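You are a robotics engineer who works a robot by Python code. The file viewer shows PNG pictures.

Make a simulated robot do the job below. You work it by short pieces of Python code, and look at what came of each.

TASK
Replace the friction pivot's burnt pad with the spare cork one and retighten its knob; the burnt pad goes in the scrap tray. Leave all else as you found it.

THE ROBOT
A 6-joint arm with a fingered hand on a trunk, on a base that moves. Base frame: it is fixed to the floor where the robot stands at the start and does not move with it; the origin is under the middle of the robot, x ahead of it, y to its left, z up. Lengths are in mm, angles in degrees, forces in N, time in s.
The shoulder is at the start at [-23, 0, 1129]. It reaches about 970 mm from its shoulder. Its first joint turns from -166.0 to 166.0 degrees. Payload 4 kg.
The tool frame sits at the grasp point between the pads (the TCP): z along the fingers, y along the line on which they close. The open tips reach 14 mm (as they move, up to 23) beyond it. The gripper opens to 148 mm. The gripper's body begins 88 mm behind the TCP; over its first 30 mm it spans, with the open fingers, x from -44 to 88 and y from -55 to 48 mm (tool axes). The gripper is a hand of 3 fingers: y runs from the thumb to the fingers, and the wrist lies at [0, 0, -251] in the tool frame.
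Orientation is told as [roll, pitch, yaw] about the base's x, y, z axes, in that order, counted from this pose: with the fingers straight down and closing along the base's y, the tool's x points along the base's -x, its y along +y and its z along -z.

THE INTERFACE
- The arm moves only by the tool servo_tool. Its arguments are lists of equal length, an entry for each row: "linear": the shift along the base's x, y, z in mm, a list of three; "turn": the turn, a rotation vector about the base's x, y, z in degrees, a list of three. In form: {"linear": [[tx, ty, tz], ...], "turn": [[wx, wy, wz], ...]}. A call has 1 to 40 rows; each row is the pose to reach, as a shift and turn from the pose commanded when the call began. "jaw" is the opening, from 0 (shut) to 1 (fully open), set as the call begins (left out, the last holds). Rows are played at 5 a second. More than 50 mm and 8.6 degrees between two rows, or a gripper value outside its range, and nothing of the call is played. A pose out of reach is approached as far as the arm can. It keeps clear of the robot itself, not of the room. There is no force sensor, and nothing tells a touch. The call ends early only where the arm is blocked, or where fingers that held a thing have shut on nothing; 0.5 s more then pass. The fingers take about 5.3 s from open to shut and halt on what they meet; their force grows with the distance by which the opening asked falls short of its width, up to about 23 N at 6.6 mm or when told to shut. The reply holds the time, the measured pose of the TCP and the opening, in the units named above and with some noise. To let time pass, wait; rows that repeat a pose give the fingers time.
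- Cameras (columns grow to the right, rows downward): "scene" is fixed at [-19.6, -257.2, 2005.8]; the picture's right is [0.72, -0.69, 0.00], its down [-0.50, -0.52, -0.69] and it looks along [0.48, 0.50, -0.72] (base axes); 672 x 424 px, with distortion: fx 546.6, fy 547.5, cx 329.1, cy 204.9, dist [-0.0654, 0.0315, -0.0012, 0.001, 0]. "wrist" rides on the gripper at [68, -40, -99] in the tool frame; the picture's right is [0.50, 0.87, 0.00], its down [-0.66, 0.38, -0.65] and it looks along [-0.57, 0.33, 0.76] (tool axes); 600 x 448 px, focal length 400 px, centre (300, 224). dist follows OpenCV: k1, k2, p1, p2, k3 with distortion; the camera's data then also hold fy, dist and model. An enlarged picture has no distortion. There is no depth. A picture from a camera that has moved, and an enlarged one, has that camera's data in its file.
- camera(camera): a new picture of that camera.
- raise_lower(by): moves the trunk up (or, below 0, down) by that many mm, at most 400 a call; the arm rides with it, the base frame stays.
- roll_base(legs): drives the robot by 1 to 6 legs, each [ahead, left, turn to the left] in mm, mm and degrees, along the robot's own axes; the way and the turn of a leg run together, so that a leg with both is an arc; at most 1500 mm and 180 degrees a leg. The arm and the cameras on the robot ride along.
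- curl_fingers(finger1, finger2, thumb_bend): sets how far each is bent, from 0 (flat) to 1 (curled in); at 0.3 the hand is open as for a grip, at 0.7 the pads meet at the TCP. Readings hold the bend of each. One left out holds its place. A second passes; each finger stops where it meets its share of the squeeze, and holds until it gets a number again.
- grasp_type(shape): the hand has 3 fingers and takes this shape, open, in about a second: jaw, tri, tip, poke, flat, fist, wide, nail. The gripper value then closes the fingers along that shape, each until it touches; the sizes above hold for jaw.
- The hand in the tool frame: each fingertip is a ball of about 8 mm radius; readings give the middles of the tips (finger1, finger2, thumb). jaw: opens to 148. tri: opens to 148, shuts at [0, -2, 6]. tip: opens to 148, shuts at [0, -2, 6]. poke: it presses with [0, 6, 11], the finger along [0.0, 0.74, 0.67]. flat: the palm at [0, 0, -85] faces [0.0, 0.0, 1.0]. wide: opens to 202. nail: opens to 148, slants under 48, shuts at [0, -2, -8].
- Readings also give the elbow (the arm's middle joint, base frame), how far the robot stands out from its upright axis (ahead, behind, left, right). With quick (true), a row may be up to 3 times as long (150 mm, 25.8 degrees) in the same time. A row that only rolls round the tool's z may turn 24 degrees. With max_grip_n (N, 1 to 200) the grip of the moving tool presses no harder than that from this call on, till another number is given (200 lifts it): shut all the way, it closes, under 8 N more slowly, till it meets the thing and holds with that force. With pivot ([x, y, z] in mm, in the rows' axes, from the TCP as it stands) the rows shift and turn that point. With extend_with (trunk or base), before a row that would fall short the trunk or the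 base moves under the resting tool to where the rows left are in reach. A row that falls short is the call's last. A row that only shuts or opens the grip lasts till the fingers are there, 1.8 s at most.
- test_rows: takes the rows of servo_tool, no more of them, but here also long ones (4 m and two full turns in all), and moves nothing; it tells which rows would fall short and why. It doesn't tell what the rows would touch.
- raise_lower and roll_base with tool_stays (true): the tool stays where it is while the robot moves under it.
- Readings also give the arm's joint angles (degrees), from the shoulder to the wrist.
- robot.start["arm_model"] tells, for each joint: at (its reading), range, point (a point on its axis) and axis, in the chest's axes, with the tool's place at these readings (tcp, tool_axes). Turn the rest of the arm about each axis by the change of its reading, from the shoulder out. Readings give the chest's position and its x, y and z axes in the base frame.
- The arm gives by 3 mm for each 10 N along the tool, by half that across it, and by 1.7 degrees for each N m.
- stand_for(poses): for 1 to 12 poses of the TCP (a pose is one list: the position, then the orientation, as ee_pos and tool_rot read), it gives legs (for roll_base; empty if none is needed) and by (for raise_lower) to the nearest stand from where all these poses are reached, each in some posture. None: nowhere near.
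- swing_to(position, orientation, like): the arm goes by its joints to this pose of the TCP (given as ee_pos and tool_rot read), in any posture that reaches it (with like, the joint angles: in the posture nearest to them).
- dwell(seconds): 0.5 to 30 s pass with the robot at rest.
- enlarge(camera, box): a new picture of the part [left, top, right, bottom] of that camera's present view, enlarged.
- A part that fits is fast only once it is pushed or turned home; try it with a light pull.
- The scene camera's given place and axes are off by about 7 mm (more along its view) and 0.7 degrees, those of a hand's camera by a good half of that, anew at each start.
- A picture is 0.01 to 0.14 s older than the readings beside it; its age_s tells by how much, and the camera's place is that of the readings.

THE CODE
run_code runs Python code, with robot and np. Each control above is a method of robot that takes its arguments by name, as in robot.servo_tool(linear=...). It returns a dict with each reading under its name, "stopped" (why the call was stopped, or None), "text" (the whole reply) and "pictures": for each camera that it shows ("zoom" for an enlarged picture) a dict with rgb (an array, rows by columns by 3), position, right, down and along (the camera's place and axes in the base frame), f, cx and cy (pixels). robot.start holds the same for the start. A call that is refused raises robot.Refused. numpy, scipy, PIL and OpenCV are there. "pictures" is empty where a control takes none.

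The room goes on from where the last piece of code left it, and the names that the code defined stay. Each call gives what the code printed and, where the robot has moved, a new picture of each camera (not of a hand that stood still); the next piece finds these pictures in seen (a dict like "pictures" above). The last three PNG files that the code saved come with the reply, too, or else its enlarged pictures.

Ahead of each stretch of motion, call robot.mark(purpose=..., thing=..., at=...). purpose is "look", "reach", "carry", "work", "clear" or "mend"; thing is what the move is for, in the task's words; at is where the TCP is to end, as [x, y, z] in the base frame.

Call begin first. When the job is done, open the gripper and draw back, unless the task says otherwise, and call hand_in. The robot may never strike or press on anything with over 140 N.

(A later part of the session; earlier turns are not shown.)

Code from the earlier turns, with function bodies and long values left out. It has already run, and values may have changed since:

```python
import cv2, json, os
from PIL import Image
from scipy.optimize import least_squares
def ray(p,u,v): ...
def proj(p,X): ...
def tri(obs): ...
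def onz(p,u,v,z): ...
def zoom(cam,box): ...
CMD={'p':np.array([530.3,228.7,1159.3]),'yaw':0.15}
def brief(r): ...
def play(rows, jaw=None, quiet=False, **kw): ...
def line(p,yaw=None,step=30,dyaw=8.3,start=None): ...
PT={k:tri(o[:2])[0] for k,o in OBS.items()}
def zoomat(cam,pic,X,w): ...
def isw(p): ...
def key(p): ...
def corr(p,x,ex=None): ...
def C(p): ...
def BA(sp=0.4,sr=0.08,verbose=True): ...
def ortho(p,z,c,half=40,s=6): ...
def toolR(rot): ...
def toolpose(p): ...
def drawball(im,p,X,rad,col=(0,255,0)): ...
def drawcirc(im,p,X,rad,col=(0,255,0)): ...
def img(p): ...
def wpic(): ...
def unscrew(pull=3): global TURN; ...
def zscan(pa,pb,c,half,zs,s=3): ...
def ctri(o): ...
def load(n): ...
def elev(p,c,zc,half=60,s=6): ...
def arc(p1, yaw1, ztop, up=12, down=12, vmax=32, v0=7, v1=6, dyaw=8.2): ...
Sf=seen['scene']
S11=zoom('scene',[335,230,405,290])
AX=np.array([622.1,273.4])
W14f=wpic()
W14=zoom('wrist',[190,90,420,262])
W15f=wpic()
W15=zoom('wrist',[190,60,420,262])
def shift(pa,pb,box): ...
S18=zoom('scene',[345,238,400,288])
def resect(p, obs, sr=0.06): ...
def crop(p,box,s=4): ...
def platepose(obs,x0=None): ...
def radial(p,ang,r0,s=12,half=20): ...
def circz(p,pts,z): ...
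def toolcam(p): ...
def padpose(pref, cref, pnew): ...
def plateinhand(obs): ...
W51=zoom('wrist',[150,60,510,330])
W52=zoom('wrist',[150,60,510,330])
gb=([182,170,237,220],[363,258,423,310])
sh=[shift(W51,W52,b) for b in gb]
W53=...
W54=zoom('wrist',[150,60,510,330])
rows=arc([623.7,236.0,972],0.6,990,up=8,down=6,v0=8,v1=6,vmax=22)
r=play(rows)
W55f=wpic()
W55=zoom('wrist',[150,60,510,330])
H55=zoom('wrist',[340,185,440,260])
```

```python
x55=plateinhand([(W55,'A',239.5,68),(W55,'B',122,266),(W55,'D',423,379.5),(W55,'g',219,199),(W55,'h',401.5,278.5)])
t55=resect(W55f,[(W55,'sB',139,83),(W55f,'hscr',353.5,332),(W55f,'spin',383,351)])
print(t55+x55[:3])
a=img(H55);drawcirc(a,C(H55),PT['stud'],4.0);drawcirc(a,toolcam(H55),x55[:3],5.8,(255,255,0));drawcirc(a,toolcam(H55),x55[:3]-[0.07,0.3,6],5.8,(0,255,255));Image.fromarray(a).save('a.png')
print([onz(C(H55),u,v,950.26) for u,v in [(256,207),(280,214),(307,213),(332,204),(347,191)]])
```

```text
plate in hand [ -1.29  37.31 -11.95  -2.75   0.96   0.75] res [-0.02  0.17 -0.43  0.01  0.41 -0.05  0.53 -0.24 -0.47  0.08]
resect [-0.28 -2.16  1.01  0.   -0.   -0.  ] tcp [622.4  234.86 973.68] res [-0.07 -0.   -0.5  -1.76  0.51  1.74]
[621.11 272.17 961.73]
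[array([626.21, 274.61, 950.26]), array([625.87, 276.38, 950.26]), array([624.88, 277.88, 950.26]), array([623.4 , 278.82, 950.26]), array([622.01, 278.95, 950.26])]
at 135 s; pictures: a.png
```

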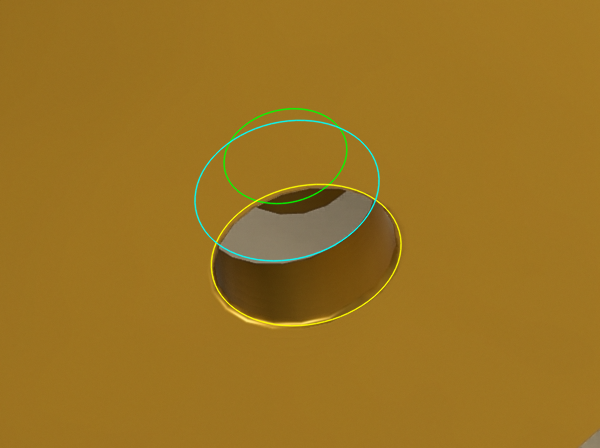

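```python
uv=proj(C(H55),[622.2,274.9,950.26])[0]
t55=resect(W55f,[(W55,'sB',139,83),(W55f,'hscr',353.5,332),(H55,'stud',*uv)])
hole=t55+x55[:3]-[0.1,0.2,0];d=np.array([621.9,273.5])-hole[:2];print(hole,d)
r=play([[CMD['p'][0]+d[0],CMD['p'][1]+d[1],969.5,0.6]]);W56f=wpic()
H56=zoom('wrist',[340,185,440,260]);W56=zoom('wrist',[150,60,510,330])
```

```text
resect [ 0.64 -1.95 -1.37 -0.01 -0.01  0.01] tcp [623.33 235.07 971.3 ] res [-0.33  0.49  0.17 -0.1   0.04 -0.1 ]
[621.95 272.18 959.35] [-0.05  1.32]
t 136.0 pos [623.1, 237.0, 971.0] rot [-0.2, 0.2, 0.4] w 39.6 j6 -95.1 stopped None | cmd [623.65 237.32 969.5 ] 0.6
   tips [[31.9, 18.9, 6.9], [-31.1, 19.3, 7.3], [-0.2, -24.9, 6.6]] bend [0.54, 0.54, 0.61]
   cam-tcp [623.   236.76 970.41] [-0.23  0.19  0.39]
at 136 s; pictures: scene, wrist, 333_zoom.png, 334_zoom.png
```

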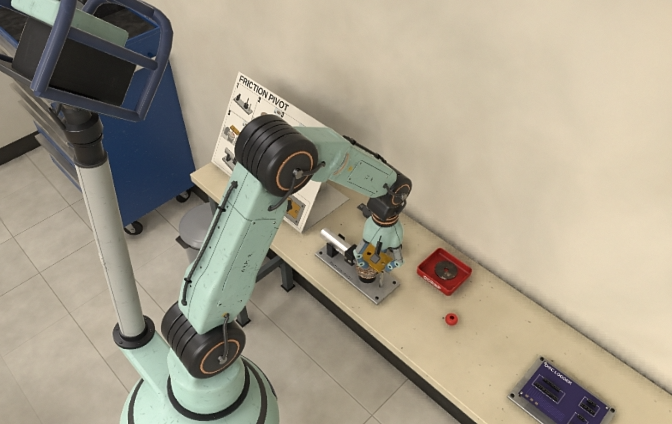

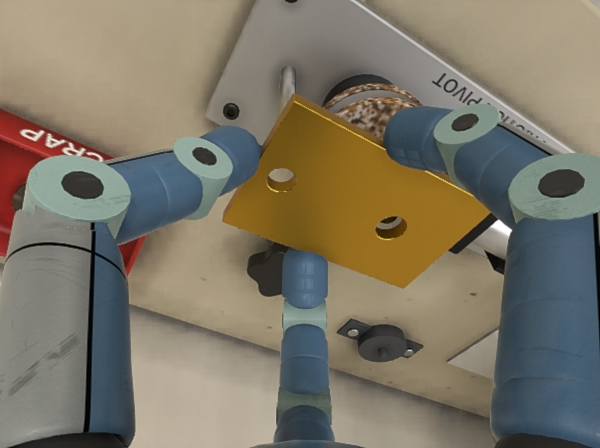

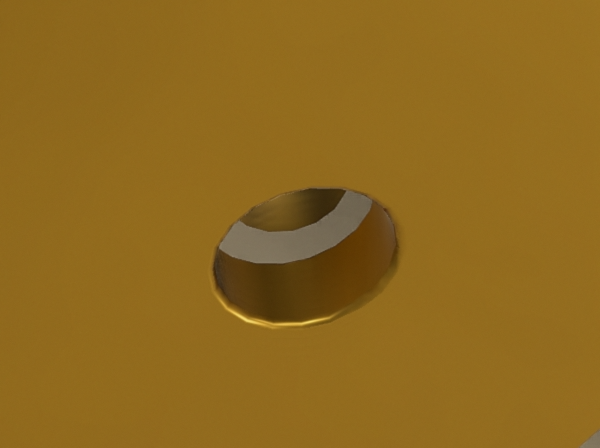

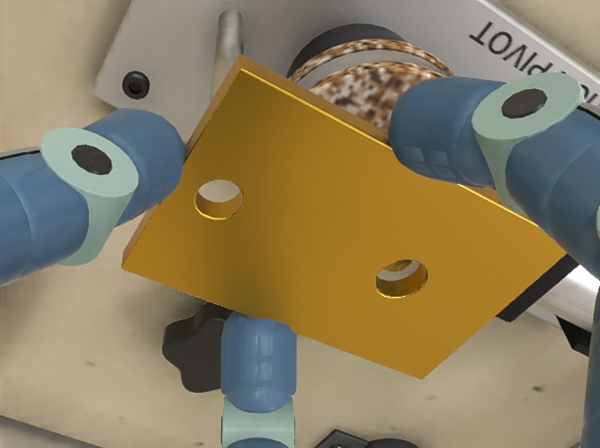

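```python
px,py=CMD['p'][:2]
r=play([[px,py,z,0.6] for z in (967,964,960,955)]);W57f=wpic()
H57=zoom('wrist',[340,195,440,270]);W57=zoom('wrist',[150,60,510,330])
```

```text
t 137.2 pos [624.8, 236.8, 957.2] rot [-0.2, 0.2, 0.4] w 39.6 j6 -94.9 stopped None | cmd [623.65 237.32 955.  ] 0.6
   tips [[31.9, 18.9, 6.9], [-31.1, 19.3, 7.3], [-0.2, -24.9, 6.6]] bend [0.54, 0.54, 0.61]
   cam-tcp [624.13 236.71 954.74] [-0.24  0.24  0.36]
at 137 s; pictures: scene, wrist, 338_zoom.png, 339_zoom.png
```

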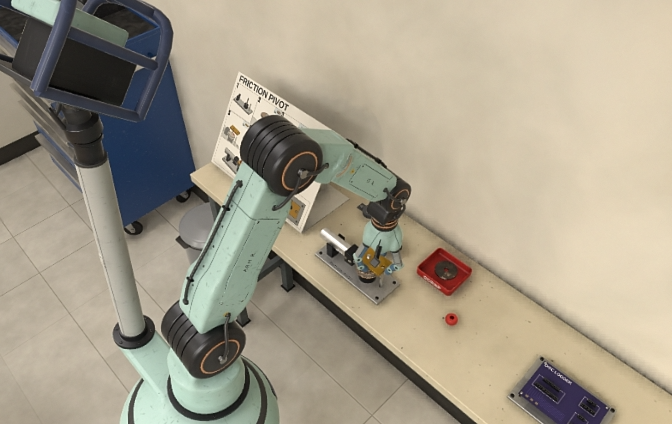

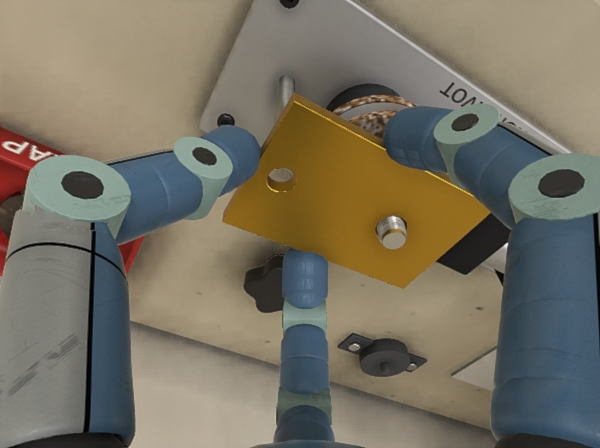

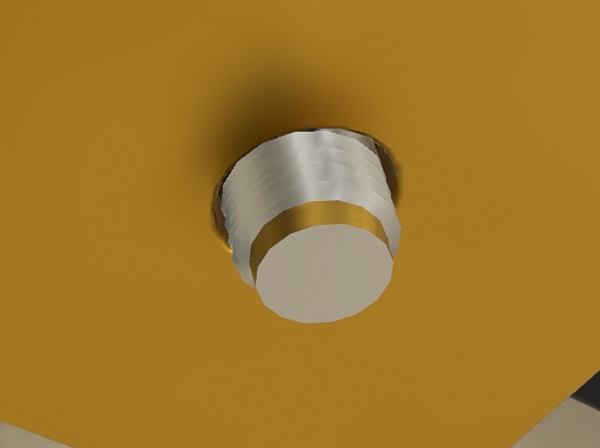

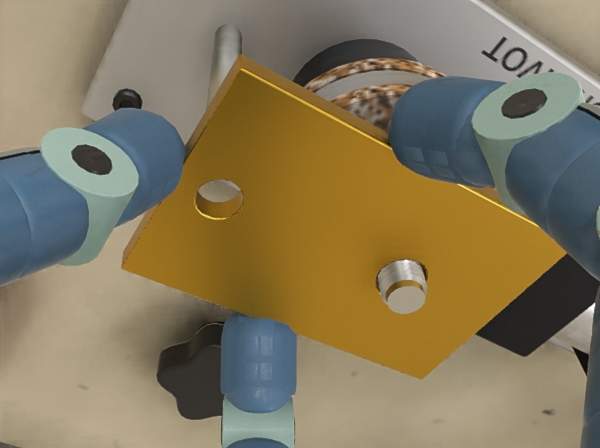

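```python
r=play([[px-0.1,py-0.1,z,0.7] for z in (949,944,940.5,937,933.5,930)]);W58f=wpic()
W58=zoom('wrist',[150,60,510,330]);S58=zoom('scene',[345,238,405,292])
```

```text
t 138.6 pos [624.2, 238.1, 930.3] rot [-0.1, 0.2, 0.4] w 39.6 j6 -95.1 stopped None | cmd [623.55 237.22 930.  ] 0.7
   tips [[31.9, 18.9, 6.9], [-31.1, 19.3, 7.3], [-0.2, -24.9, 6.6]] bend [0.54, 0.54, 0.61]
   cam-tcp [621.93 236.84 930.01] [-0.26  0.1   0.42]
at 139 s; pictures: scene, wrist, 343_zoom.png, 344_zoom.png
```

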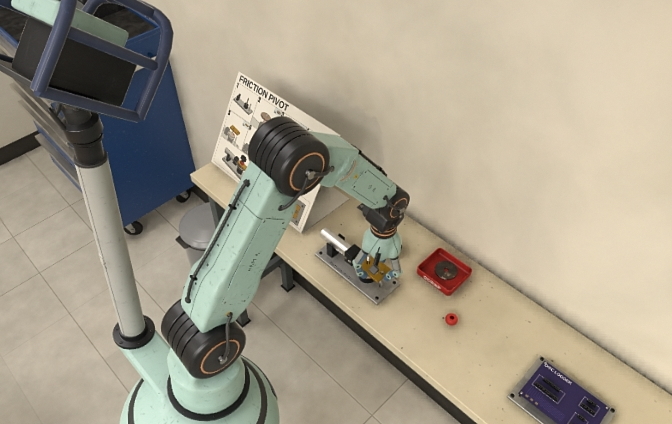

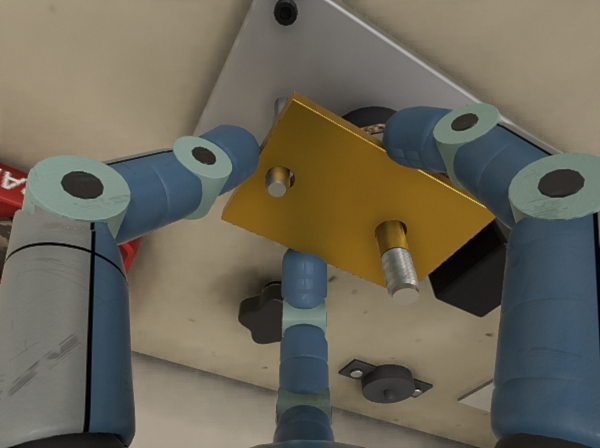

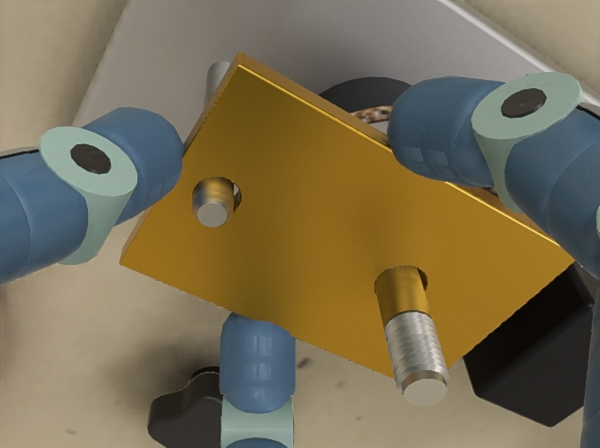

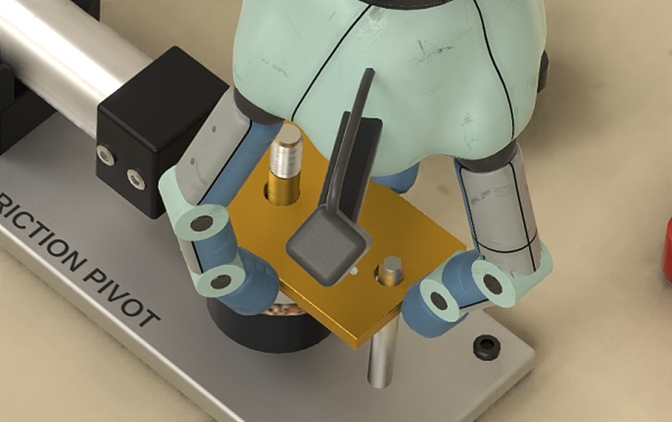

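```python
robot.mark(purpose='clear',thing="yellow pressure plate of the friction pivot",at=[623.5,237.2,950])
r=robot.curl_fingers(finger1=0.515,finger2=0.515,thumb_bend=0.57);brief(r);W59f=wpic();W59=zoom('wrist',[150,60,510,330])
rows=arc([675.3,44.7,893],0,968,up=20,down=12,v0=9,v1=9,vmax=36);print(np.array(rows))
r=play(rows[:2],quiet=True)
robot.mark(purpose='reach',thing="red spring of the friction pivot",at=[675.3,44.7,876])
r=play(rows[2:],jaw=0.31,max_grip_n=9);W60f=wpic();W60=zoom('wrist',[220,90,390,217])
S60=zoom('scene',[345,238,400,288]);print(shift(S18,S60,[360,340,410,390]),shift(S18,S60,[470,250,515,295]),shift(S18,S60,[160,190,200,235]),shift(S18,S60,[430,20,600,130]))
```

```text
t 139.7 pos [624.1, 238.1, 930.3] rot [-0.1, 0.2, 0.4] w 52.2 j6 -95.1 stopped None | cmd [623.55 237.22 930.  ] 0.7
   tips [[38.5, 22.3, 6.6], [-36.5, 22.2, 5.2], [-0.2, -34.0, 6.1]] bend [0.51, 0.51, 0.56]
   cam-tcp [621.82 236.89 929.98] [-0.3   0.1   0.44]
[[623.55 237.22 938.49   0.7 ]
 [623.55 237.22 948.07   0.7 ]
 [625.38 230.41 960.58   0.66]
 [630.72 210.55 966.47   0.6 ]
 [637.91 183.82 968.     0.52]
 [646.52 151.78 968.     0.43]
 [655.33 119.   968.     0.33]
 [664.13  86.26 967.15   0.24]
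 [671.3   59.58 954.02   0.15]
 [674.41  48.   932.45   0.08]
 [675.22  45.   914.03   0.03]
 [675.3   44.7  901.55   0.  ]
 [675.3   44.7  893.     0.  ]]
t 143.0 pos [677.2, 44.3, 894.6] rot [-0.1, -0.1, -0.1] w 46.0 j6 -116.8 stopped None | cmd [675.3  44.7 893. ] 0.0
   tips [[26.4, 16.4, 6.3], [-27.5, 14.8, 6.2], [-0.1, -30.9, 5.0]] bend [0.58, 0.58, 0.58]
   cam-tcp [677.33  45.96 894.  ] [-0.09 -0.06  0.1 ]
[-0.34  1.12  0.84] [-2.13 -0.36  0.99] [-0.7  -0.42  0.96] [-1.18  0.68  1.  ]
at 143 s; pictures: scene, wrist, 348_zoom.png, 352_zoom.png, 353_zoom.png
```

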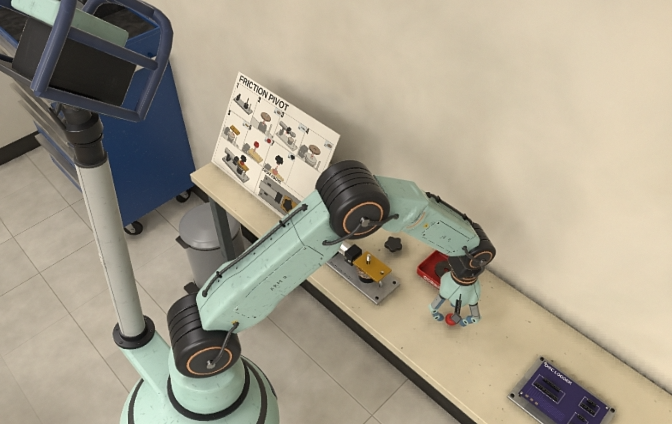

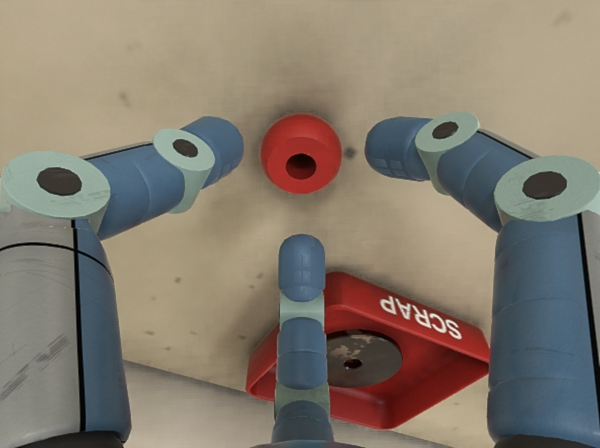

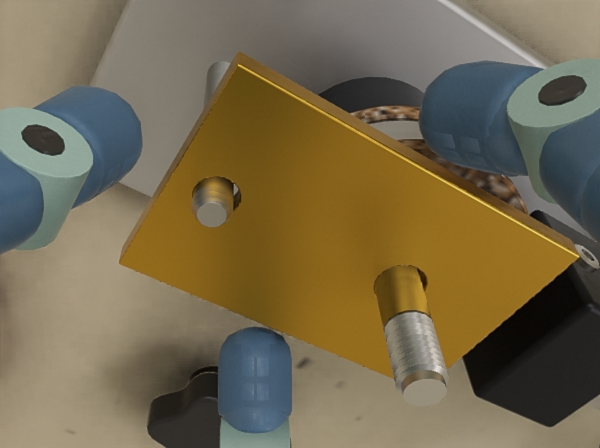

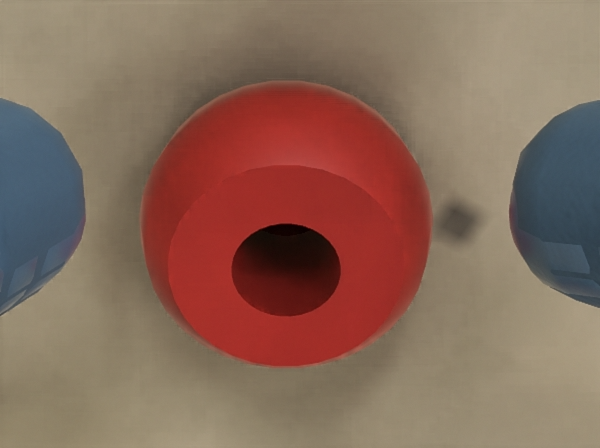

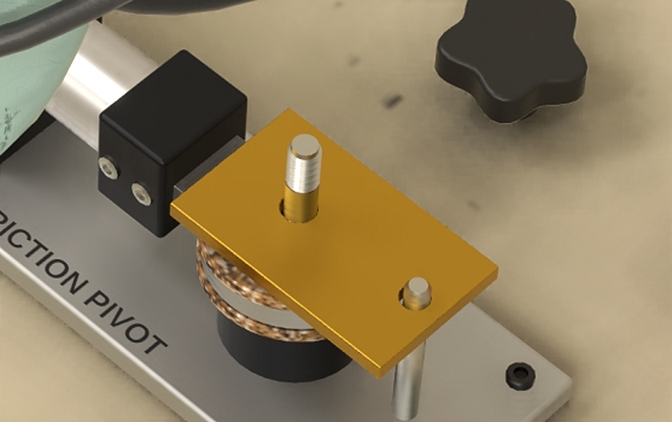

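```python
c60=onz(toolcam(W60),286.5,269.5,-22.6);c15=onz(toolcam(W15),294.5,323.5,-1.8);print(c60,c15)
tg=CMD['p']+[*(c60-c15)[:2],-18.3]
r=play([[tg[0],tg[1],tg[2]+k,0] for k in (10,4,0)]);W61f=wpic()
r=play([[*CMD['p'],0]],jaw=0);W62f=wpic();W62=zoom('wrist',[190,60,420,262])
robot.mark(purpose='carry',thing="red spring of the friction pivot",at=[*AX,941.5])
rows=arc([622.3,273.6,976.5],0,990,up=8,down=5,v0=9,v1=6,vmax=32);print(np.array(rows))
if 20<r['gripper_width']<32:
    r=play(rows);W63f=wpic();W63=zoom('wrist',[190,60,420,262]);P63=zoom('wrist',[130,30,280,142])
```

```text
[ -1.33  -1.29 -22.6 ] [-0.21 -0.14 -1.8 ]
t 144.0 pos [674.5, 44.8, 874.3] rot [-0.1, -0.2, -0.1] w 46.0 j6 -117.1 stopped None | cmd [674.18  43.55 874.7 ] 0.0
   tips [[26.4, 16.4, 6.3], [-27.5, 14.8, 6.2], [-0.1, -30.9, 5.0]] bend [0.58, 0.58, 0.58]
   cam-tcp [675.79  44.38 876.12] [-0.17  0.05 -0.11]
t 145.7 pos [674.5, 44.8, 874.4] rot [-0.2, -0.2, -0.1] w 25.6 j6 -117.1 stopped None | cmd [674.18  43.55 874.7 ] 0.0
   tips [[17.6, 9.7, 5.3], [-18.4, 11.5, 6.6], [0.1, -19.3, 4.9]] bend [0.64, 0.63, 0.63]
   cam-tcp [675.73  44.35 876.13] [-0.19  0.03 -0.11]
[[674.17  43.56 884.33   0.  ]
 [674.09  43.93 899.81   0.  ]
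 [673.67  45.79 922.03   0.  ]
 [672.31  51.82 950.37   0.  ]
 [668.91  66.92 977.57   0.  ]
 [662.69  94.47 989.93   0.  ]
 [655.75 125.28 990.     0.  ]
 [648.8  156.08 990.     0.  ]
 [641.85 186.89 990.     0.  ]
 [634.97 217.42 990.     0.  ]
 [629.2  243.01 989.49   0.  ]
 [624.95 261.84 987.59   0.  ]
 [622.42 273.08 983.09   0.  ]
 [622.3  273.6  976.5    0.  ]]
t 149.0 pos [622.1, 275.2, 977.6] rot [0.0, 0.0, -0.1] w 25.4 j6 -89.5 stopped None | cmd [622.3 273.6 976.5] 0.0
   tips [[17.6, 9.7, 5.3], [-18.4, 11.5, 6.6], [-0.1, -18.8, 6.1]] bend [0.64, 0.63, 0.64]
   cam-tcp [622.92 274.21 976.86] [0.11 0.1  0.01]
at 149 s; pictures: scene, wrist, 359_zoom.png, 362_zoom.png, 363_zoom.png
```

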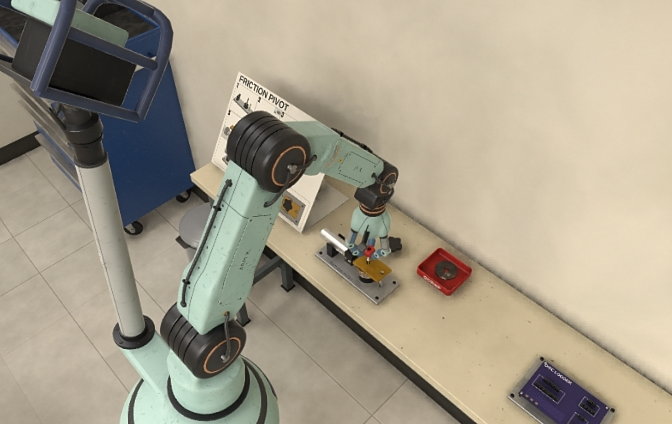

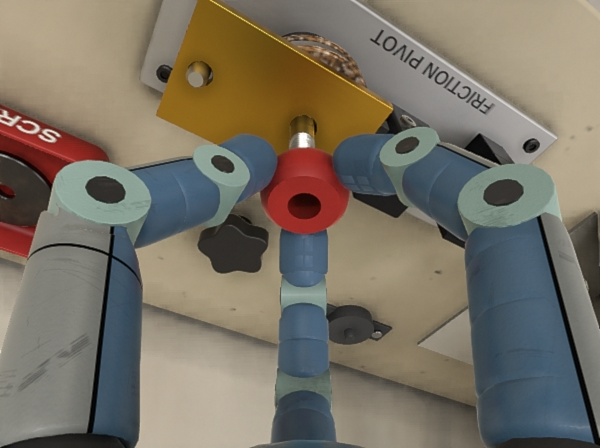

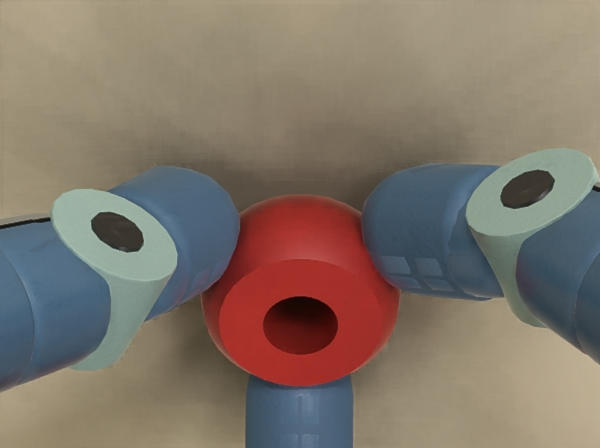

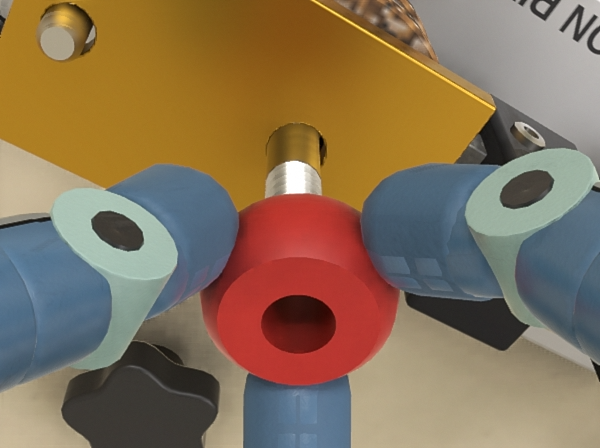

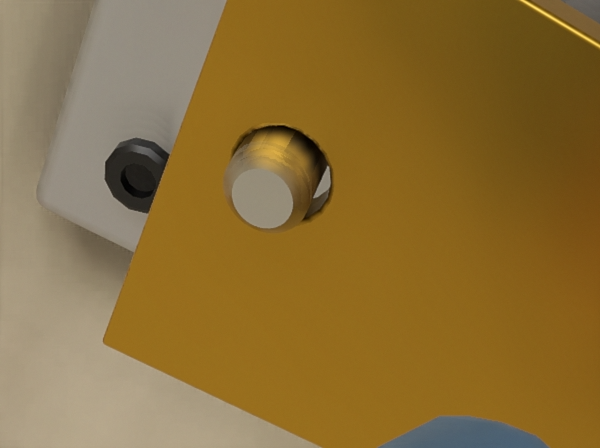

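```python
t63=resect(W63f,[(P63,'pin',262,198),(P63,'sB',138.5,178.5),(W63f,'sC',531.5,146),(W63f,'spin',351,336)])
c63=onz(toolcam(W63),298.5,324,-1.8);print(c63,t63+c63)
print('stud shank check',proj(C(W63),[621.9,273.5,935]))
d=np.array([621.9,273.5])-(t63+c63)[:2];print(d)
```

```text
resect [-1.15 -0.5  -0.26 -0.07  0.06 -0.08] tcp [621.73 273.5  976.47] res [ 0.91  2.05 -0.95 -2.87 -0.72 -0.52 -0.93  0.94]
[-0.42  0.4  -1.8 ] [621.31 273.9  974.67]
stud shank check [[292.45 188.16]]
[ 0.59 -0.4 ]
at 149 s; pictures: none, as the robot has not moved
```

```python
px,py=622.7,273.3
r=play([[px,py,z,0] for z in (973,970,967,963,958)]);W64f=wpic();W64=zoom('wrist',[190,60,420,262]);print(shift(W63,W64,[215,255,385,385]))
```

```text
t 150.5 pos [622.9, 273.8, 967.0] rot [-0.1, -0.2, 0.0] w 26.2 j6 -89.4 stopped None | cmd [622.7 273.3 958. ] 0.0
   tips [[16.4, 10.6, 4.2], [-18.3, 11.3, 6.0], [0.3, -19.0, 4.3]] bend [0.65, 0.63, 0.63]
   cam-tcp [623.66 272.6  967.09] [-0.18 -0.17 -0.08]
[-3.32 50.72  0.78]
at 150 s; pictures: scene, wrist, 367_zoom.png
```

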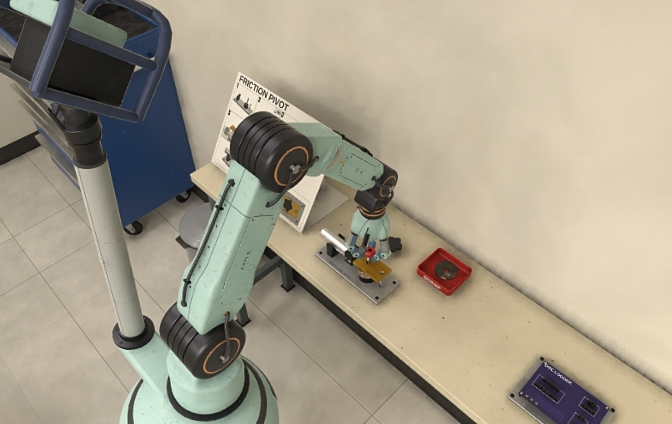

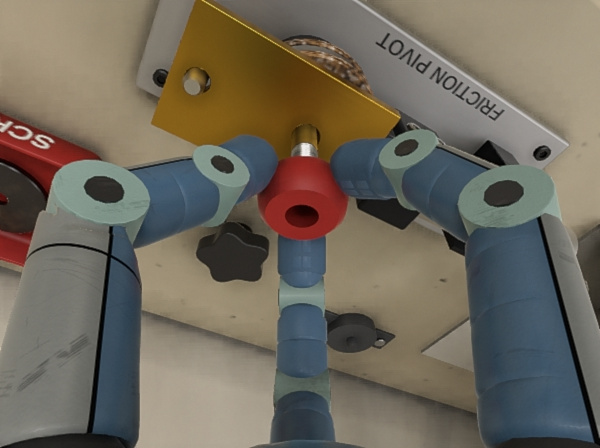

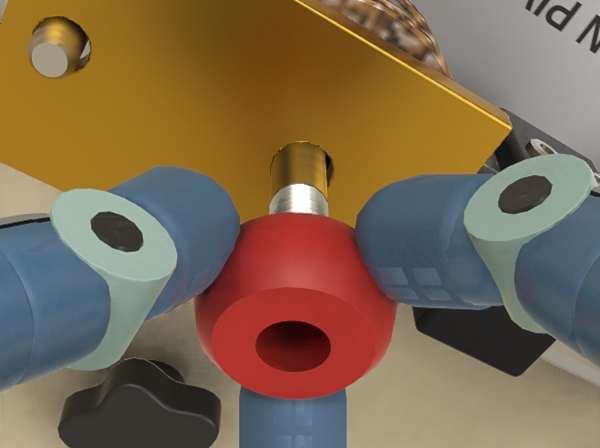

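```python
S64=zoom('scene',[348,236,392,276]);Z64=zoom('wrist',[240,115,370,245])
robot.mark(purpose='mend',thing="red spring of the friction pivot",at=[*AX,939])
r=play([[px,py,z,0] for z in (965,971.5)]);W65f=wpic();W65=zoom('wrist',[190,60,420,262]);Z65=zoom('wrist',[240,115,370,245]);S65=zoom('scene',[348,236,392,276]);P65=zoom('wrist',[130,30,280,142])
Image.fromarray(np.hstack([img(Z64),img(Z65)])).save('a.png');Image.fromarray(np.hstack([img(S64),img(S65)])).save('b.png');Image.fromarray(np.hstack([img(W65),img(P65)])).save('c.png')
```

```text
t 151.3 pos [623.4, 274.4, 972.0] rot [0.0, -0.1, 0.1] w 25.0 j6 -89.5 stopped None | cmd [622.7 273.3 971.5] 0.0
   tips [[16.3, 9.5, 4.3], [-18.3, 11.3, 6.0], [-0.9, -18.5, 6.5]] bend [0.64, 0.63, 0.64]
   cam-tcp [623.47 274.5  971.77] [-0.04 -0.    0.06]
at 151 s; pictures: scene, wrist, a.png, b.png, c.png
```

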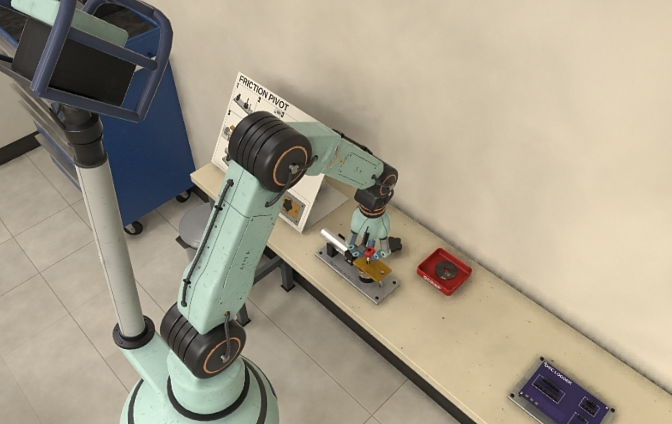

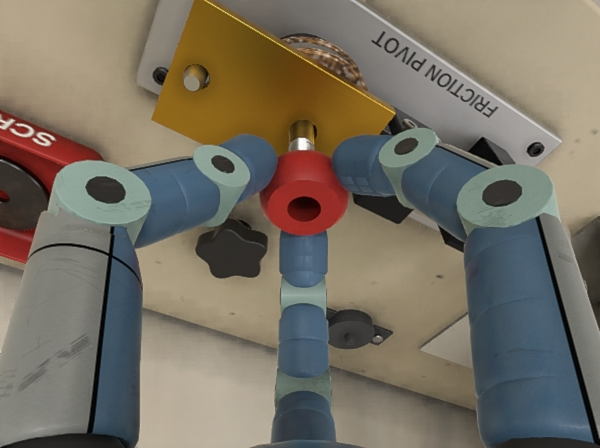

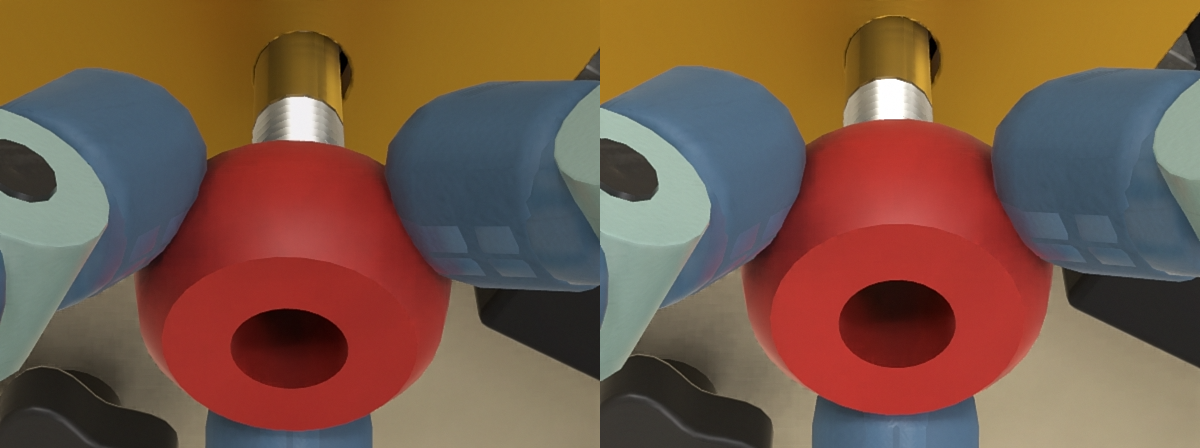

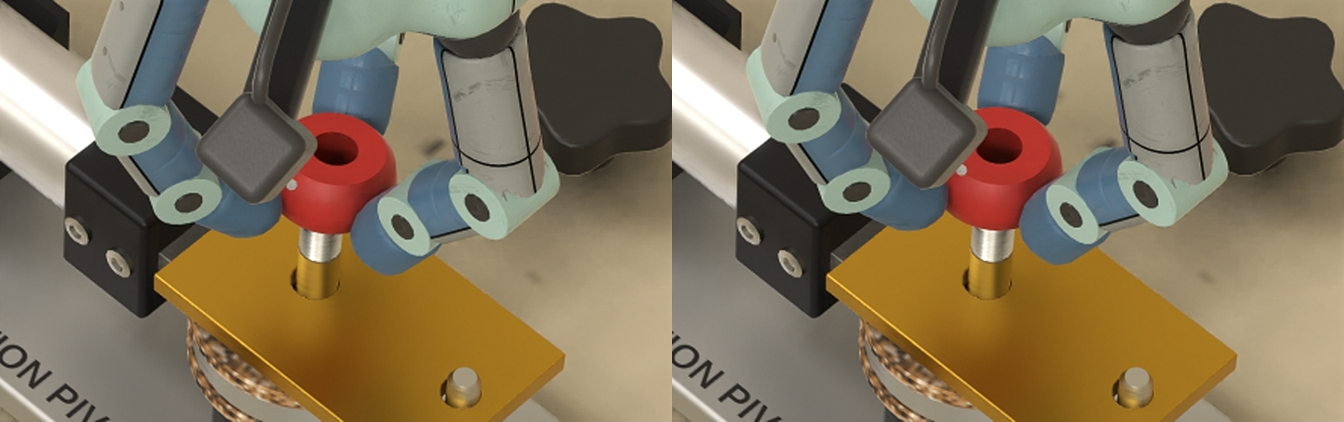

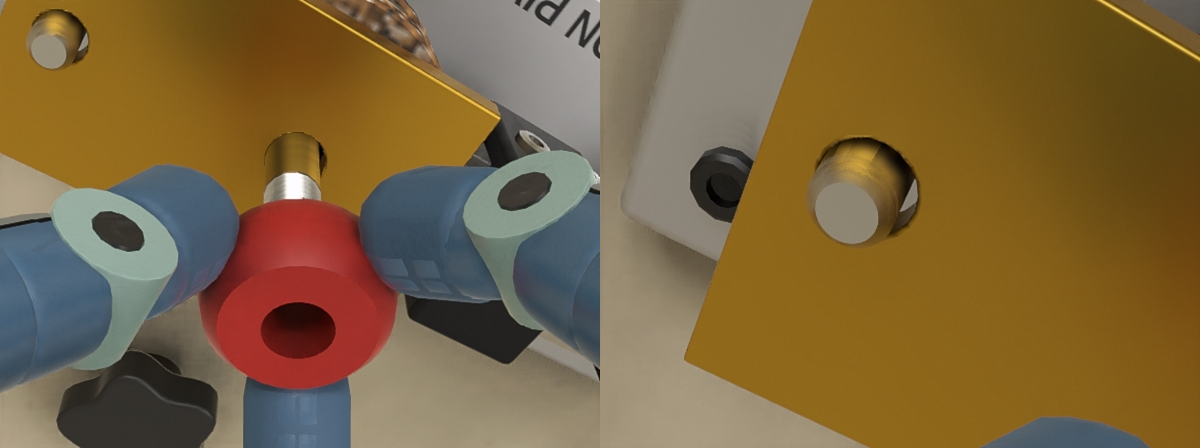

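```python
def edgepts(p,c,a,b,sign,ch=0,n=60,w=7):
    g=cv2.GaussianBlur(img(p)[...,ch].astype(np.float32),(0,0),0.8);out=[]
    for th in np.linspace(0,2*np.pi,n,endpoint=False):
        q=np.array([c[0]+a*np.cos(th),c[1]+b*np.sin(th)]);nn=np.array([np.cos(th)/a,np.sin(th)/b]);nn/=np.linalg.norm(nn)
        s=np.arange(-w,w+0.01,0.25);P=(q+s[:,None]*nn).astype(np.float32)
        v=cv2.remap(g,P[None,:,0],P[None,:,1],cv2.INTER_LINEAR)[0];dv=(v[4:]-v[:-4])*sign;out.append(P[2+np.argmax(dv)])
    return np.array(out)
def rays(q,uv):
    d=((uv[:,:1]-q['cx'])/q['f'])*q['right']+((uv[:,1:]-q['cy'])/q['f'])*q['down']+q['along'];return d/np.linalg.norm(d,axis=1)[:,None]
def holefit(p,c,a,b,rh=None,z0=-2):
    q=toolcam(p);D=rays(q,edgepts(p,c,a,b,1));o=q['position']
    def res(x):
        n=np.array([np.tan(np.radians(x[3])),np.tan(np.radians(x[4])),1]);n/=np.linalg.norm(n)
        cc=np.r_[x[:2],z0] if rh is None else x[:3]
        X=o+D*(((cc-o)@n)/(D@n))[:,None];return np.linalg.norm(X-cc,axis=1)-(x[2] if rh is None else rh)
    s=least_squares(res,[0,0,5.5 if rh is None else z0,0,0],loss='soft_l1',f_scale=0.05);print('hole',s.x,np.std(s.fun));return s.x
h60=holefit(W60,(286.5,269.5),54,46,None,-22.0)
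rh=h60[2]
for p,c,a,b in [(W15,(294.5,323.5),37,29),(W62,(300.5,325),37,29),(W63,(298.5,324),37,29),(Z64,(289.5,348.5),58,40),(Z65,(297.5,324),58,44),(W65,(298,330),37,28)]:
    x=holefit(p,c,a,b,rh);print('   bottom',x[:3]-18*np.array([np.tan(np.radians(x[3])),np.tan(np.radians(x[4])),1]))
t65=resect(W65f,[(P65,'pin',247,213),(P65,'sB',125,188),(W65f,'sC',536,150),(W65f,'spin',351,340)])
t15=resect(W15f,[(W15,'pin',62,36),(W15f,'sB',166,69.5),(W15f,'sC',529.5,143),(W15f,'spin',349.5,333)])
t14=resect(W14f,[(W14f,'pin',173,127.5),(W14,'stud',296,380),(W14f,'sC',561.5,183)])
```

```text
hole [-1.49 -1.49  5.5   0.23  0.12] 0.02545140629143678
hole [ 1.12  0.53 -3.43  1.19 -0.45] 0.032355523553667366
   bottom [  0.75   0.67 -21.43]
hole [ 0.6   1.26 -3.02  0.95  0.27] 0.03391884862076379
   bottom [  0.3    1.18 -21.02]
hole [ 0.71  1.01 -3.29  1.21 -1.28] 0.032556804651084854
   bottom [  0.33   1.41 -21.29]
hole [ 2.58  1.19 -0.21  7.46  2.07] 0.02220086169596964
   bottom [  0.22   0.54 -18.21]
hole [ 1.28  1.29 -2.58  2.    1.16] 0.022528249276710287
   bottom [  0.66   0.93 -20.58]
hole [ 1.3   1.3  -2.64  2.37  1.39] 0.03978893019203497
   bottom [  0.56   0.87 -20.64]
resect [-1.43 -0.19 -0.53 -0.03  0.06 -0.07] tcp [621.99 274.17 971.15] res [ 0.35  1.93 -0.17 -2.88 -0.96 -0.37 -0.73  1.83]
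resect [-0.29  0.81 -0.1   0.01 -0.01  0.  ] tcp [621.92 273.54 979.41] res [-0.03 -0.46  0.3   1.11 -0.2   0.01  0.02  0.49]
resect [ 0.73  0.26 -0.07  0.01  0.    0.  ] tcp [621.23 273.   938.96] res [ 0.19  0.42 -0.18 -0.24  0.49  0.39]
at 151 s; pictures: none, as the robot has not moved
```

```python
t65=resect(W65f,[(P65,'pin',247,213),(W65f,'sC',536,150),(W65f,'spin',351,340)])
d=np.array([621.85,273.5])-(t65[:2]+[0.55,0.87]);print(d)
px,py=CMD['p'][:2]+d
r=play([[px,py,972,0]]);W66f=wpic();Z66=zoom('wrist',[240,115,370,245]);P66=zoom('wrist',[130,30,280,142])
s1=shift(P65,P66,[200,165,300,255]);s2=shift(W65f,W66f,[522,136,550,164]);s3=shift(W65f,W66f,[332,308,392,352]);print(s1,s2,s3,shift(Z65,Z66,[200,250,400,400]),shift(Z65,Z66,[235,14,350,100]))
t66=resect(W66f,[(P66,'pin',247+s1[0],213+s1[1]),(W66f,'sC',536+s2[0],150+s2[1]),(W66f,'spin',351+s3[0],340+s3[1])])
```

```text
resect [-1.3  -0.28 -0.98  0.   -0.02 -0.02] tcp [622.22 274.21 970.82] res [ 0.17 -0.1  -0.47 -0.5  -0.83  1.6 ]
[-0.92 -1.58]
t 151.8 pos [622.7, 273.7, 972.3] rot [0.1, -0.1, 0.1] w 25.1 j6 -89.8 stopped None | cmd [621.78 271.72 972.  ] 0.0
   tips [[16.3, 9.5, 4.3], [-18.3, 11.3, 6.0], [-0.9, -18.5, 6.5]] bend [0.65, 0.63, 0.64]
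   cam-tcp [622.27 272.28 972.62] [0.08 0.12 0.03]
[44.42  5.41  0.75] [1.02 0.02 1.  ] [ 1.27 -0.66  0.98] [-1.4   1.52  0.99] [12.32  1.26  0.98]
resect [ 0.19 -1.84  1.33 -0.01 -0.    0.02] tcp [622.46 270.45 973.95] res [-0.07  0.09 -0.19 -0.84  0.8   0.41]
at 152 s; pictures: scene, wrist, 380_zoom.png, 381_zoom.png
```

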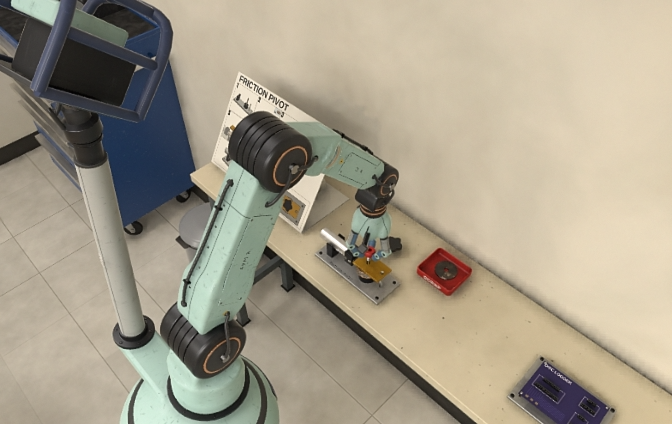

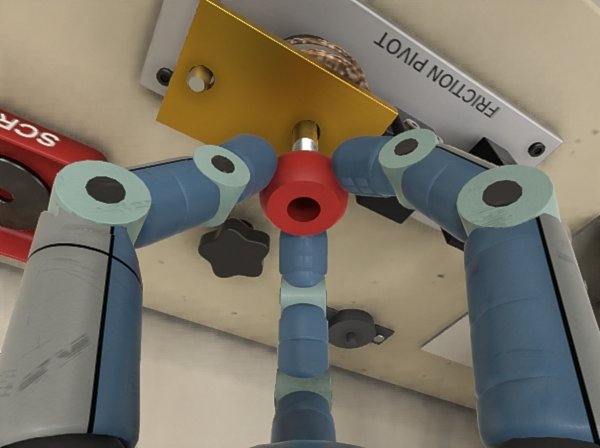

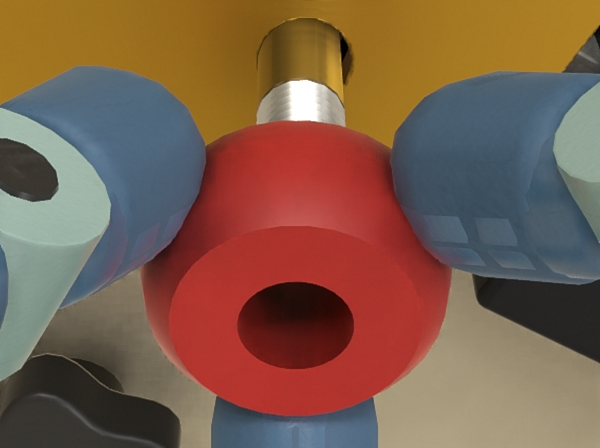

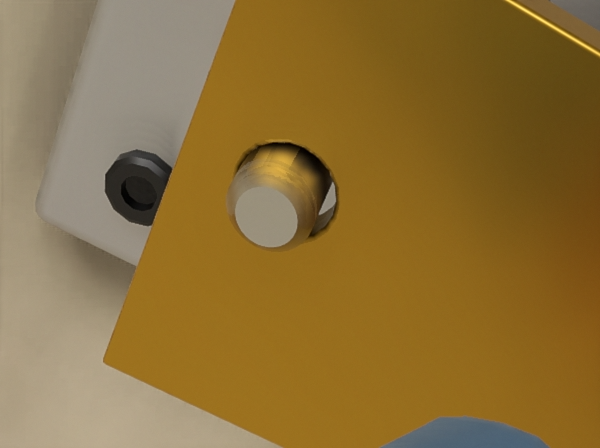

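```python
t66=resect(W66f,[(P66,'pin',266,216),(W66f,'sC',536+s2[0],150+s2[1]),(W66f,'spin',351+s3[0],340+s3[1])])
x=holefit(Z66,(296,325.5),58,44,rh);bot=x[:3]-17*np.array([np.tan(np.radians(x[3])),np.tan(np.radians(x[4])),1]);print(bot,t66+bot)
d=np.clip(np.array([621.85,273.5])-(t66+bot)[:2],-0.6,0.6);px,py=CMD['p'][:2]+d
r=play([[px,py,970,0],[px,py,968.5,0],[px,py,967,0]]);W67f=wpic();Z67=zoom('wrist',[240,115,370,245]);print(shift(Z66,Z67,[200,250,400,400]))
```

```text
resect [ 0.22  0.25 -0.89  0.   -0.02 -0.01] tcp [622.54 272.51 971.76] res [ 0.16 -0.06 -0.6  -0.8  -0.64  1.74]
hole [ 1.36  1.19 -2.37  2.93  0.98] 0.018694726708910966
[  0.49   0.9  -19.37] [623.03 273.41 952.39]
t 152.8 pos [621.6, 272.1, 967.6] rot [0.1, 0.0, 0.1] w 25.0 j6 -89.8 stopped None | cmd [621.18 271.81 967.  ] 0.0
   tips [[16.3, 9.5, 4.3], [-18.3, 11.3, 6.0], [-0.9, -18.5, 6.5]] bend [0.65, 0.63, 0.64]
   cam-tcp [622.43 273.52 967.4 ] [ 0.05  0.12 -0.06]
[-0.1   0.04  1.  ]
at 153 s; pictures: scene, wrist, 385_zoom.png
```

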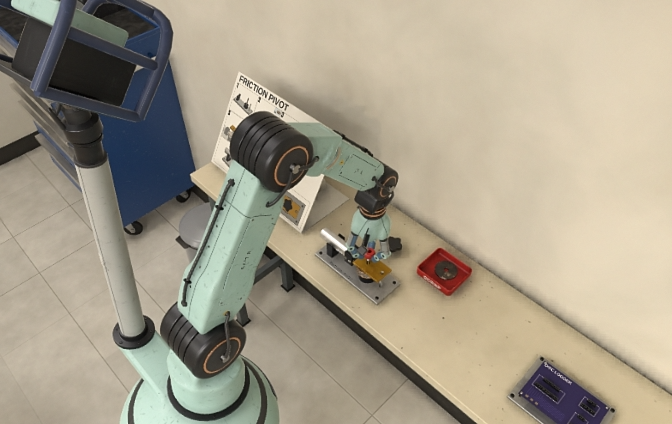

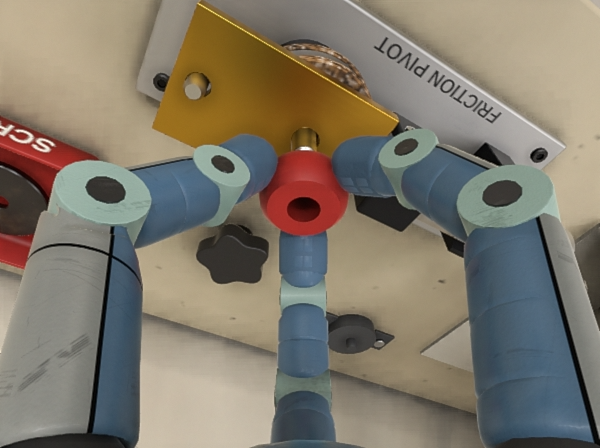

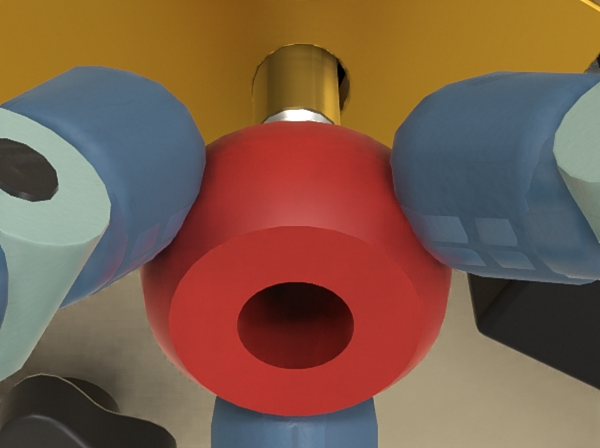

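```python
robot.mark(purpose='carry',thing="red spring of the friction pivot",at=[*AX,939])
r=play([[px,py,z,0] for z in (963,958,952,946,942,939)]);W68f=wpic();W68=zoom('wrist',[190,90,420,262]);S68=zoom('scene',[345,238,400,288])
```

```text
t 154.5 pos [620.5, 272.2, 941.3] rot [0.1, -0.2, 0.1] w 24.5 j6 -90.1 stopped None | cmd [621.18 271.81 939.  ] 0.0
   tips [[16.3, 9.5, 4.3], [-18.3, 11.3, 6.0], [-0.9, -18.5, 6.5]] bend [0.64, 0.63, 0.64]
   cam-tcp [620.77 271.57 940.02] [ 0.11 -0.04 -0.01]
at 154 s; pictures: scene, wrist, 389_zoom.png, 390_zoom.png
```

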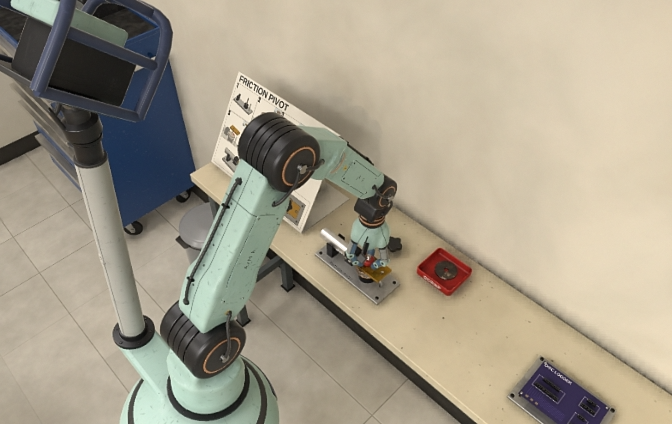

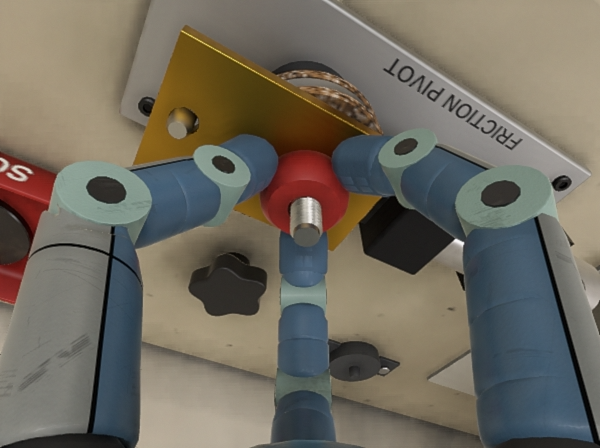

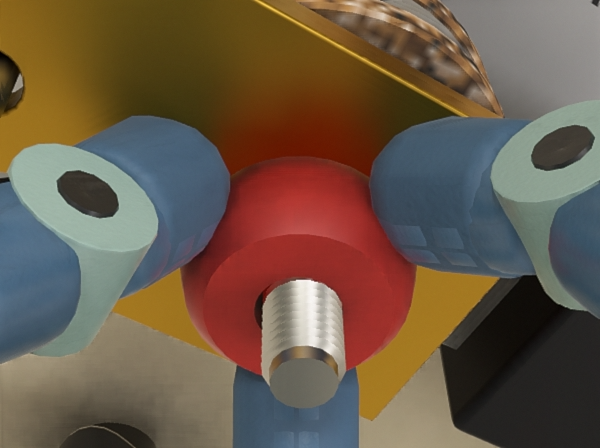

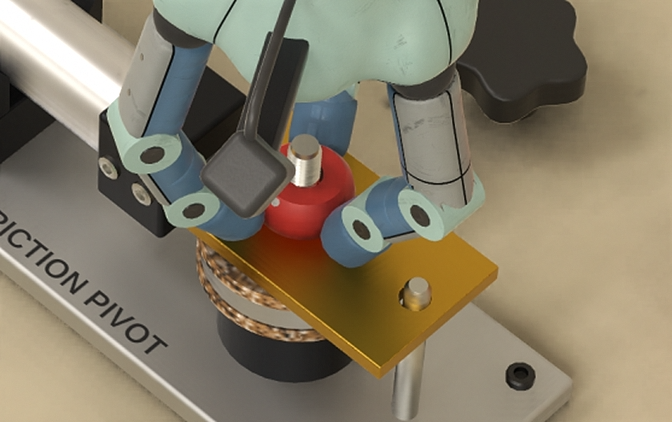

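```python
robot.mark(purpose='clear',thing="red spring of the friction pivot",at=[px,py,975])
r=play([[*CMD['p'],0]],jaw=0.25)
rows=arc([743.6,291.6,908],78,992,up=36,down=8,v0=9,v1=8,vmax=30);print(np.array(rows))
r=play(rows[:2],quiet=True)
robot.mark(purpose='reach',thing="friction pivot's knob",at=[743.6,291.6,886])
r=play(rows[2:],jaw=0.42,max_grip_n=14);W69f=wpic();W69=zoom('wrist',[190,60,420,280]);S69=zoom('scene',[335,230,405,290])
print(shift(S11,S69,[275,165,375,260]))
```

```text
t 155.8 pos [620.4, 271.2, 939.8] rot [0.0, 0.0, 0.1] w 40.2 j6 -90.0 stopped None | cmd [621.18 271.81 939.  ] 0.0
   tips [[21.9, 13.4, 4.9], [-24.4, 14.8, 5.1], [-0.1, -27.6, 4.6]] bend [0.6, 0.6, 0.59]
[[621.18 271.81 947.57   0.  ]
 [621.18 271.81 956.14   0.  ]
 [621.18 271.81 965.46   0.  ]
 [622.58 272.04 980.02   2.26]
 [638.01 274.53 988.66  10.06]
 [655.84 277.41 991.31  17.87]
 [673.87 280.33 991.99  25.68]
 [691.92 283.25 991.95  33.49]
 [709.6  286.1  988.68  41.3 ]
 [724.81 288.56 979.11  49.11]
 [735.1  290.23 964.21  56.91]
 [740.74 291.14 946.89  64.72]
 [743.15 291.53 929.12  72.39]
 [743.6  291.6  916.03  77.99]
 [743.6  291.6  908.    78.  ]]
STOPPED: t: 156.4
ee_pos: [621.8, 271.0, 948.8]
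tool_rot: [0.1, -0.1, 0.1]
gripper_width: 36.7
shape: jaw
bend: [0.59, 0.59, 0.6]
fingertips: [[24.1, 14.1, 7.0], [-23.9, 14.8, 7.2], [-0.5, -28.6, 5.5]]
joint angles: [0.0, 20.4, 0.0, 112.8, 0.1, 39.4, -89.9]
elbow: [372.4, 269.2, 1444.7]
joints allow a turn about the tool's z of: [260.0, -80.0]
trunk travel left (down, up): [-278.0, 39.0]
robot x, y, heading: [188.1, 267.5, -0.0]
stands out: [496.0, 276.0, 337.0, 260.0]
chest position: [134.8, 270.3, 1131.5]
chest axes: [[0.9917, 0.0017, -0.1288], [-0.0017, 1.0, 0.0], [0.1288, 0.0002, 0.9917]]
stopped in row 2: the held thing left the tool; the commanded pose is now the measured one
t 159.4 pos [742.8, 291.0, 900.4] rot [0.2, 0.1, 77.9] w 63.2 j6 -165.5 stopped None | cmd [743.6 291.6 908. ] 78.0
   tips [[34.2, 18.6, 6.6], [-33.8, 20.0, 6.0], [0.0, -38.9, 5.3]] bend [0.53, 0.53, 0.53]
   cam-tcp [743.01 291.72 900.37] [ 0.16  0.12 77.89]
[0.05 0.1  0.99]
at 159 s; pictures: scene, wrist, 396_zoom.png, 397_zoom.png
```

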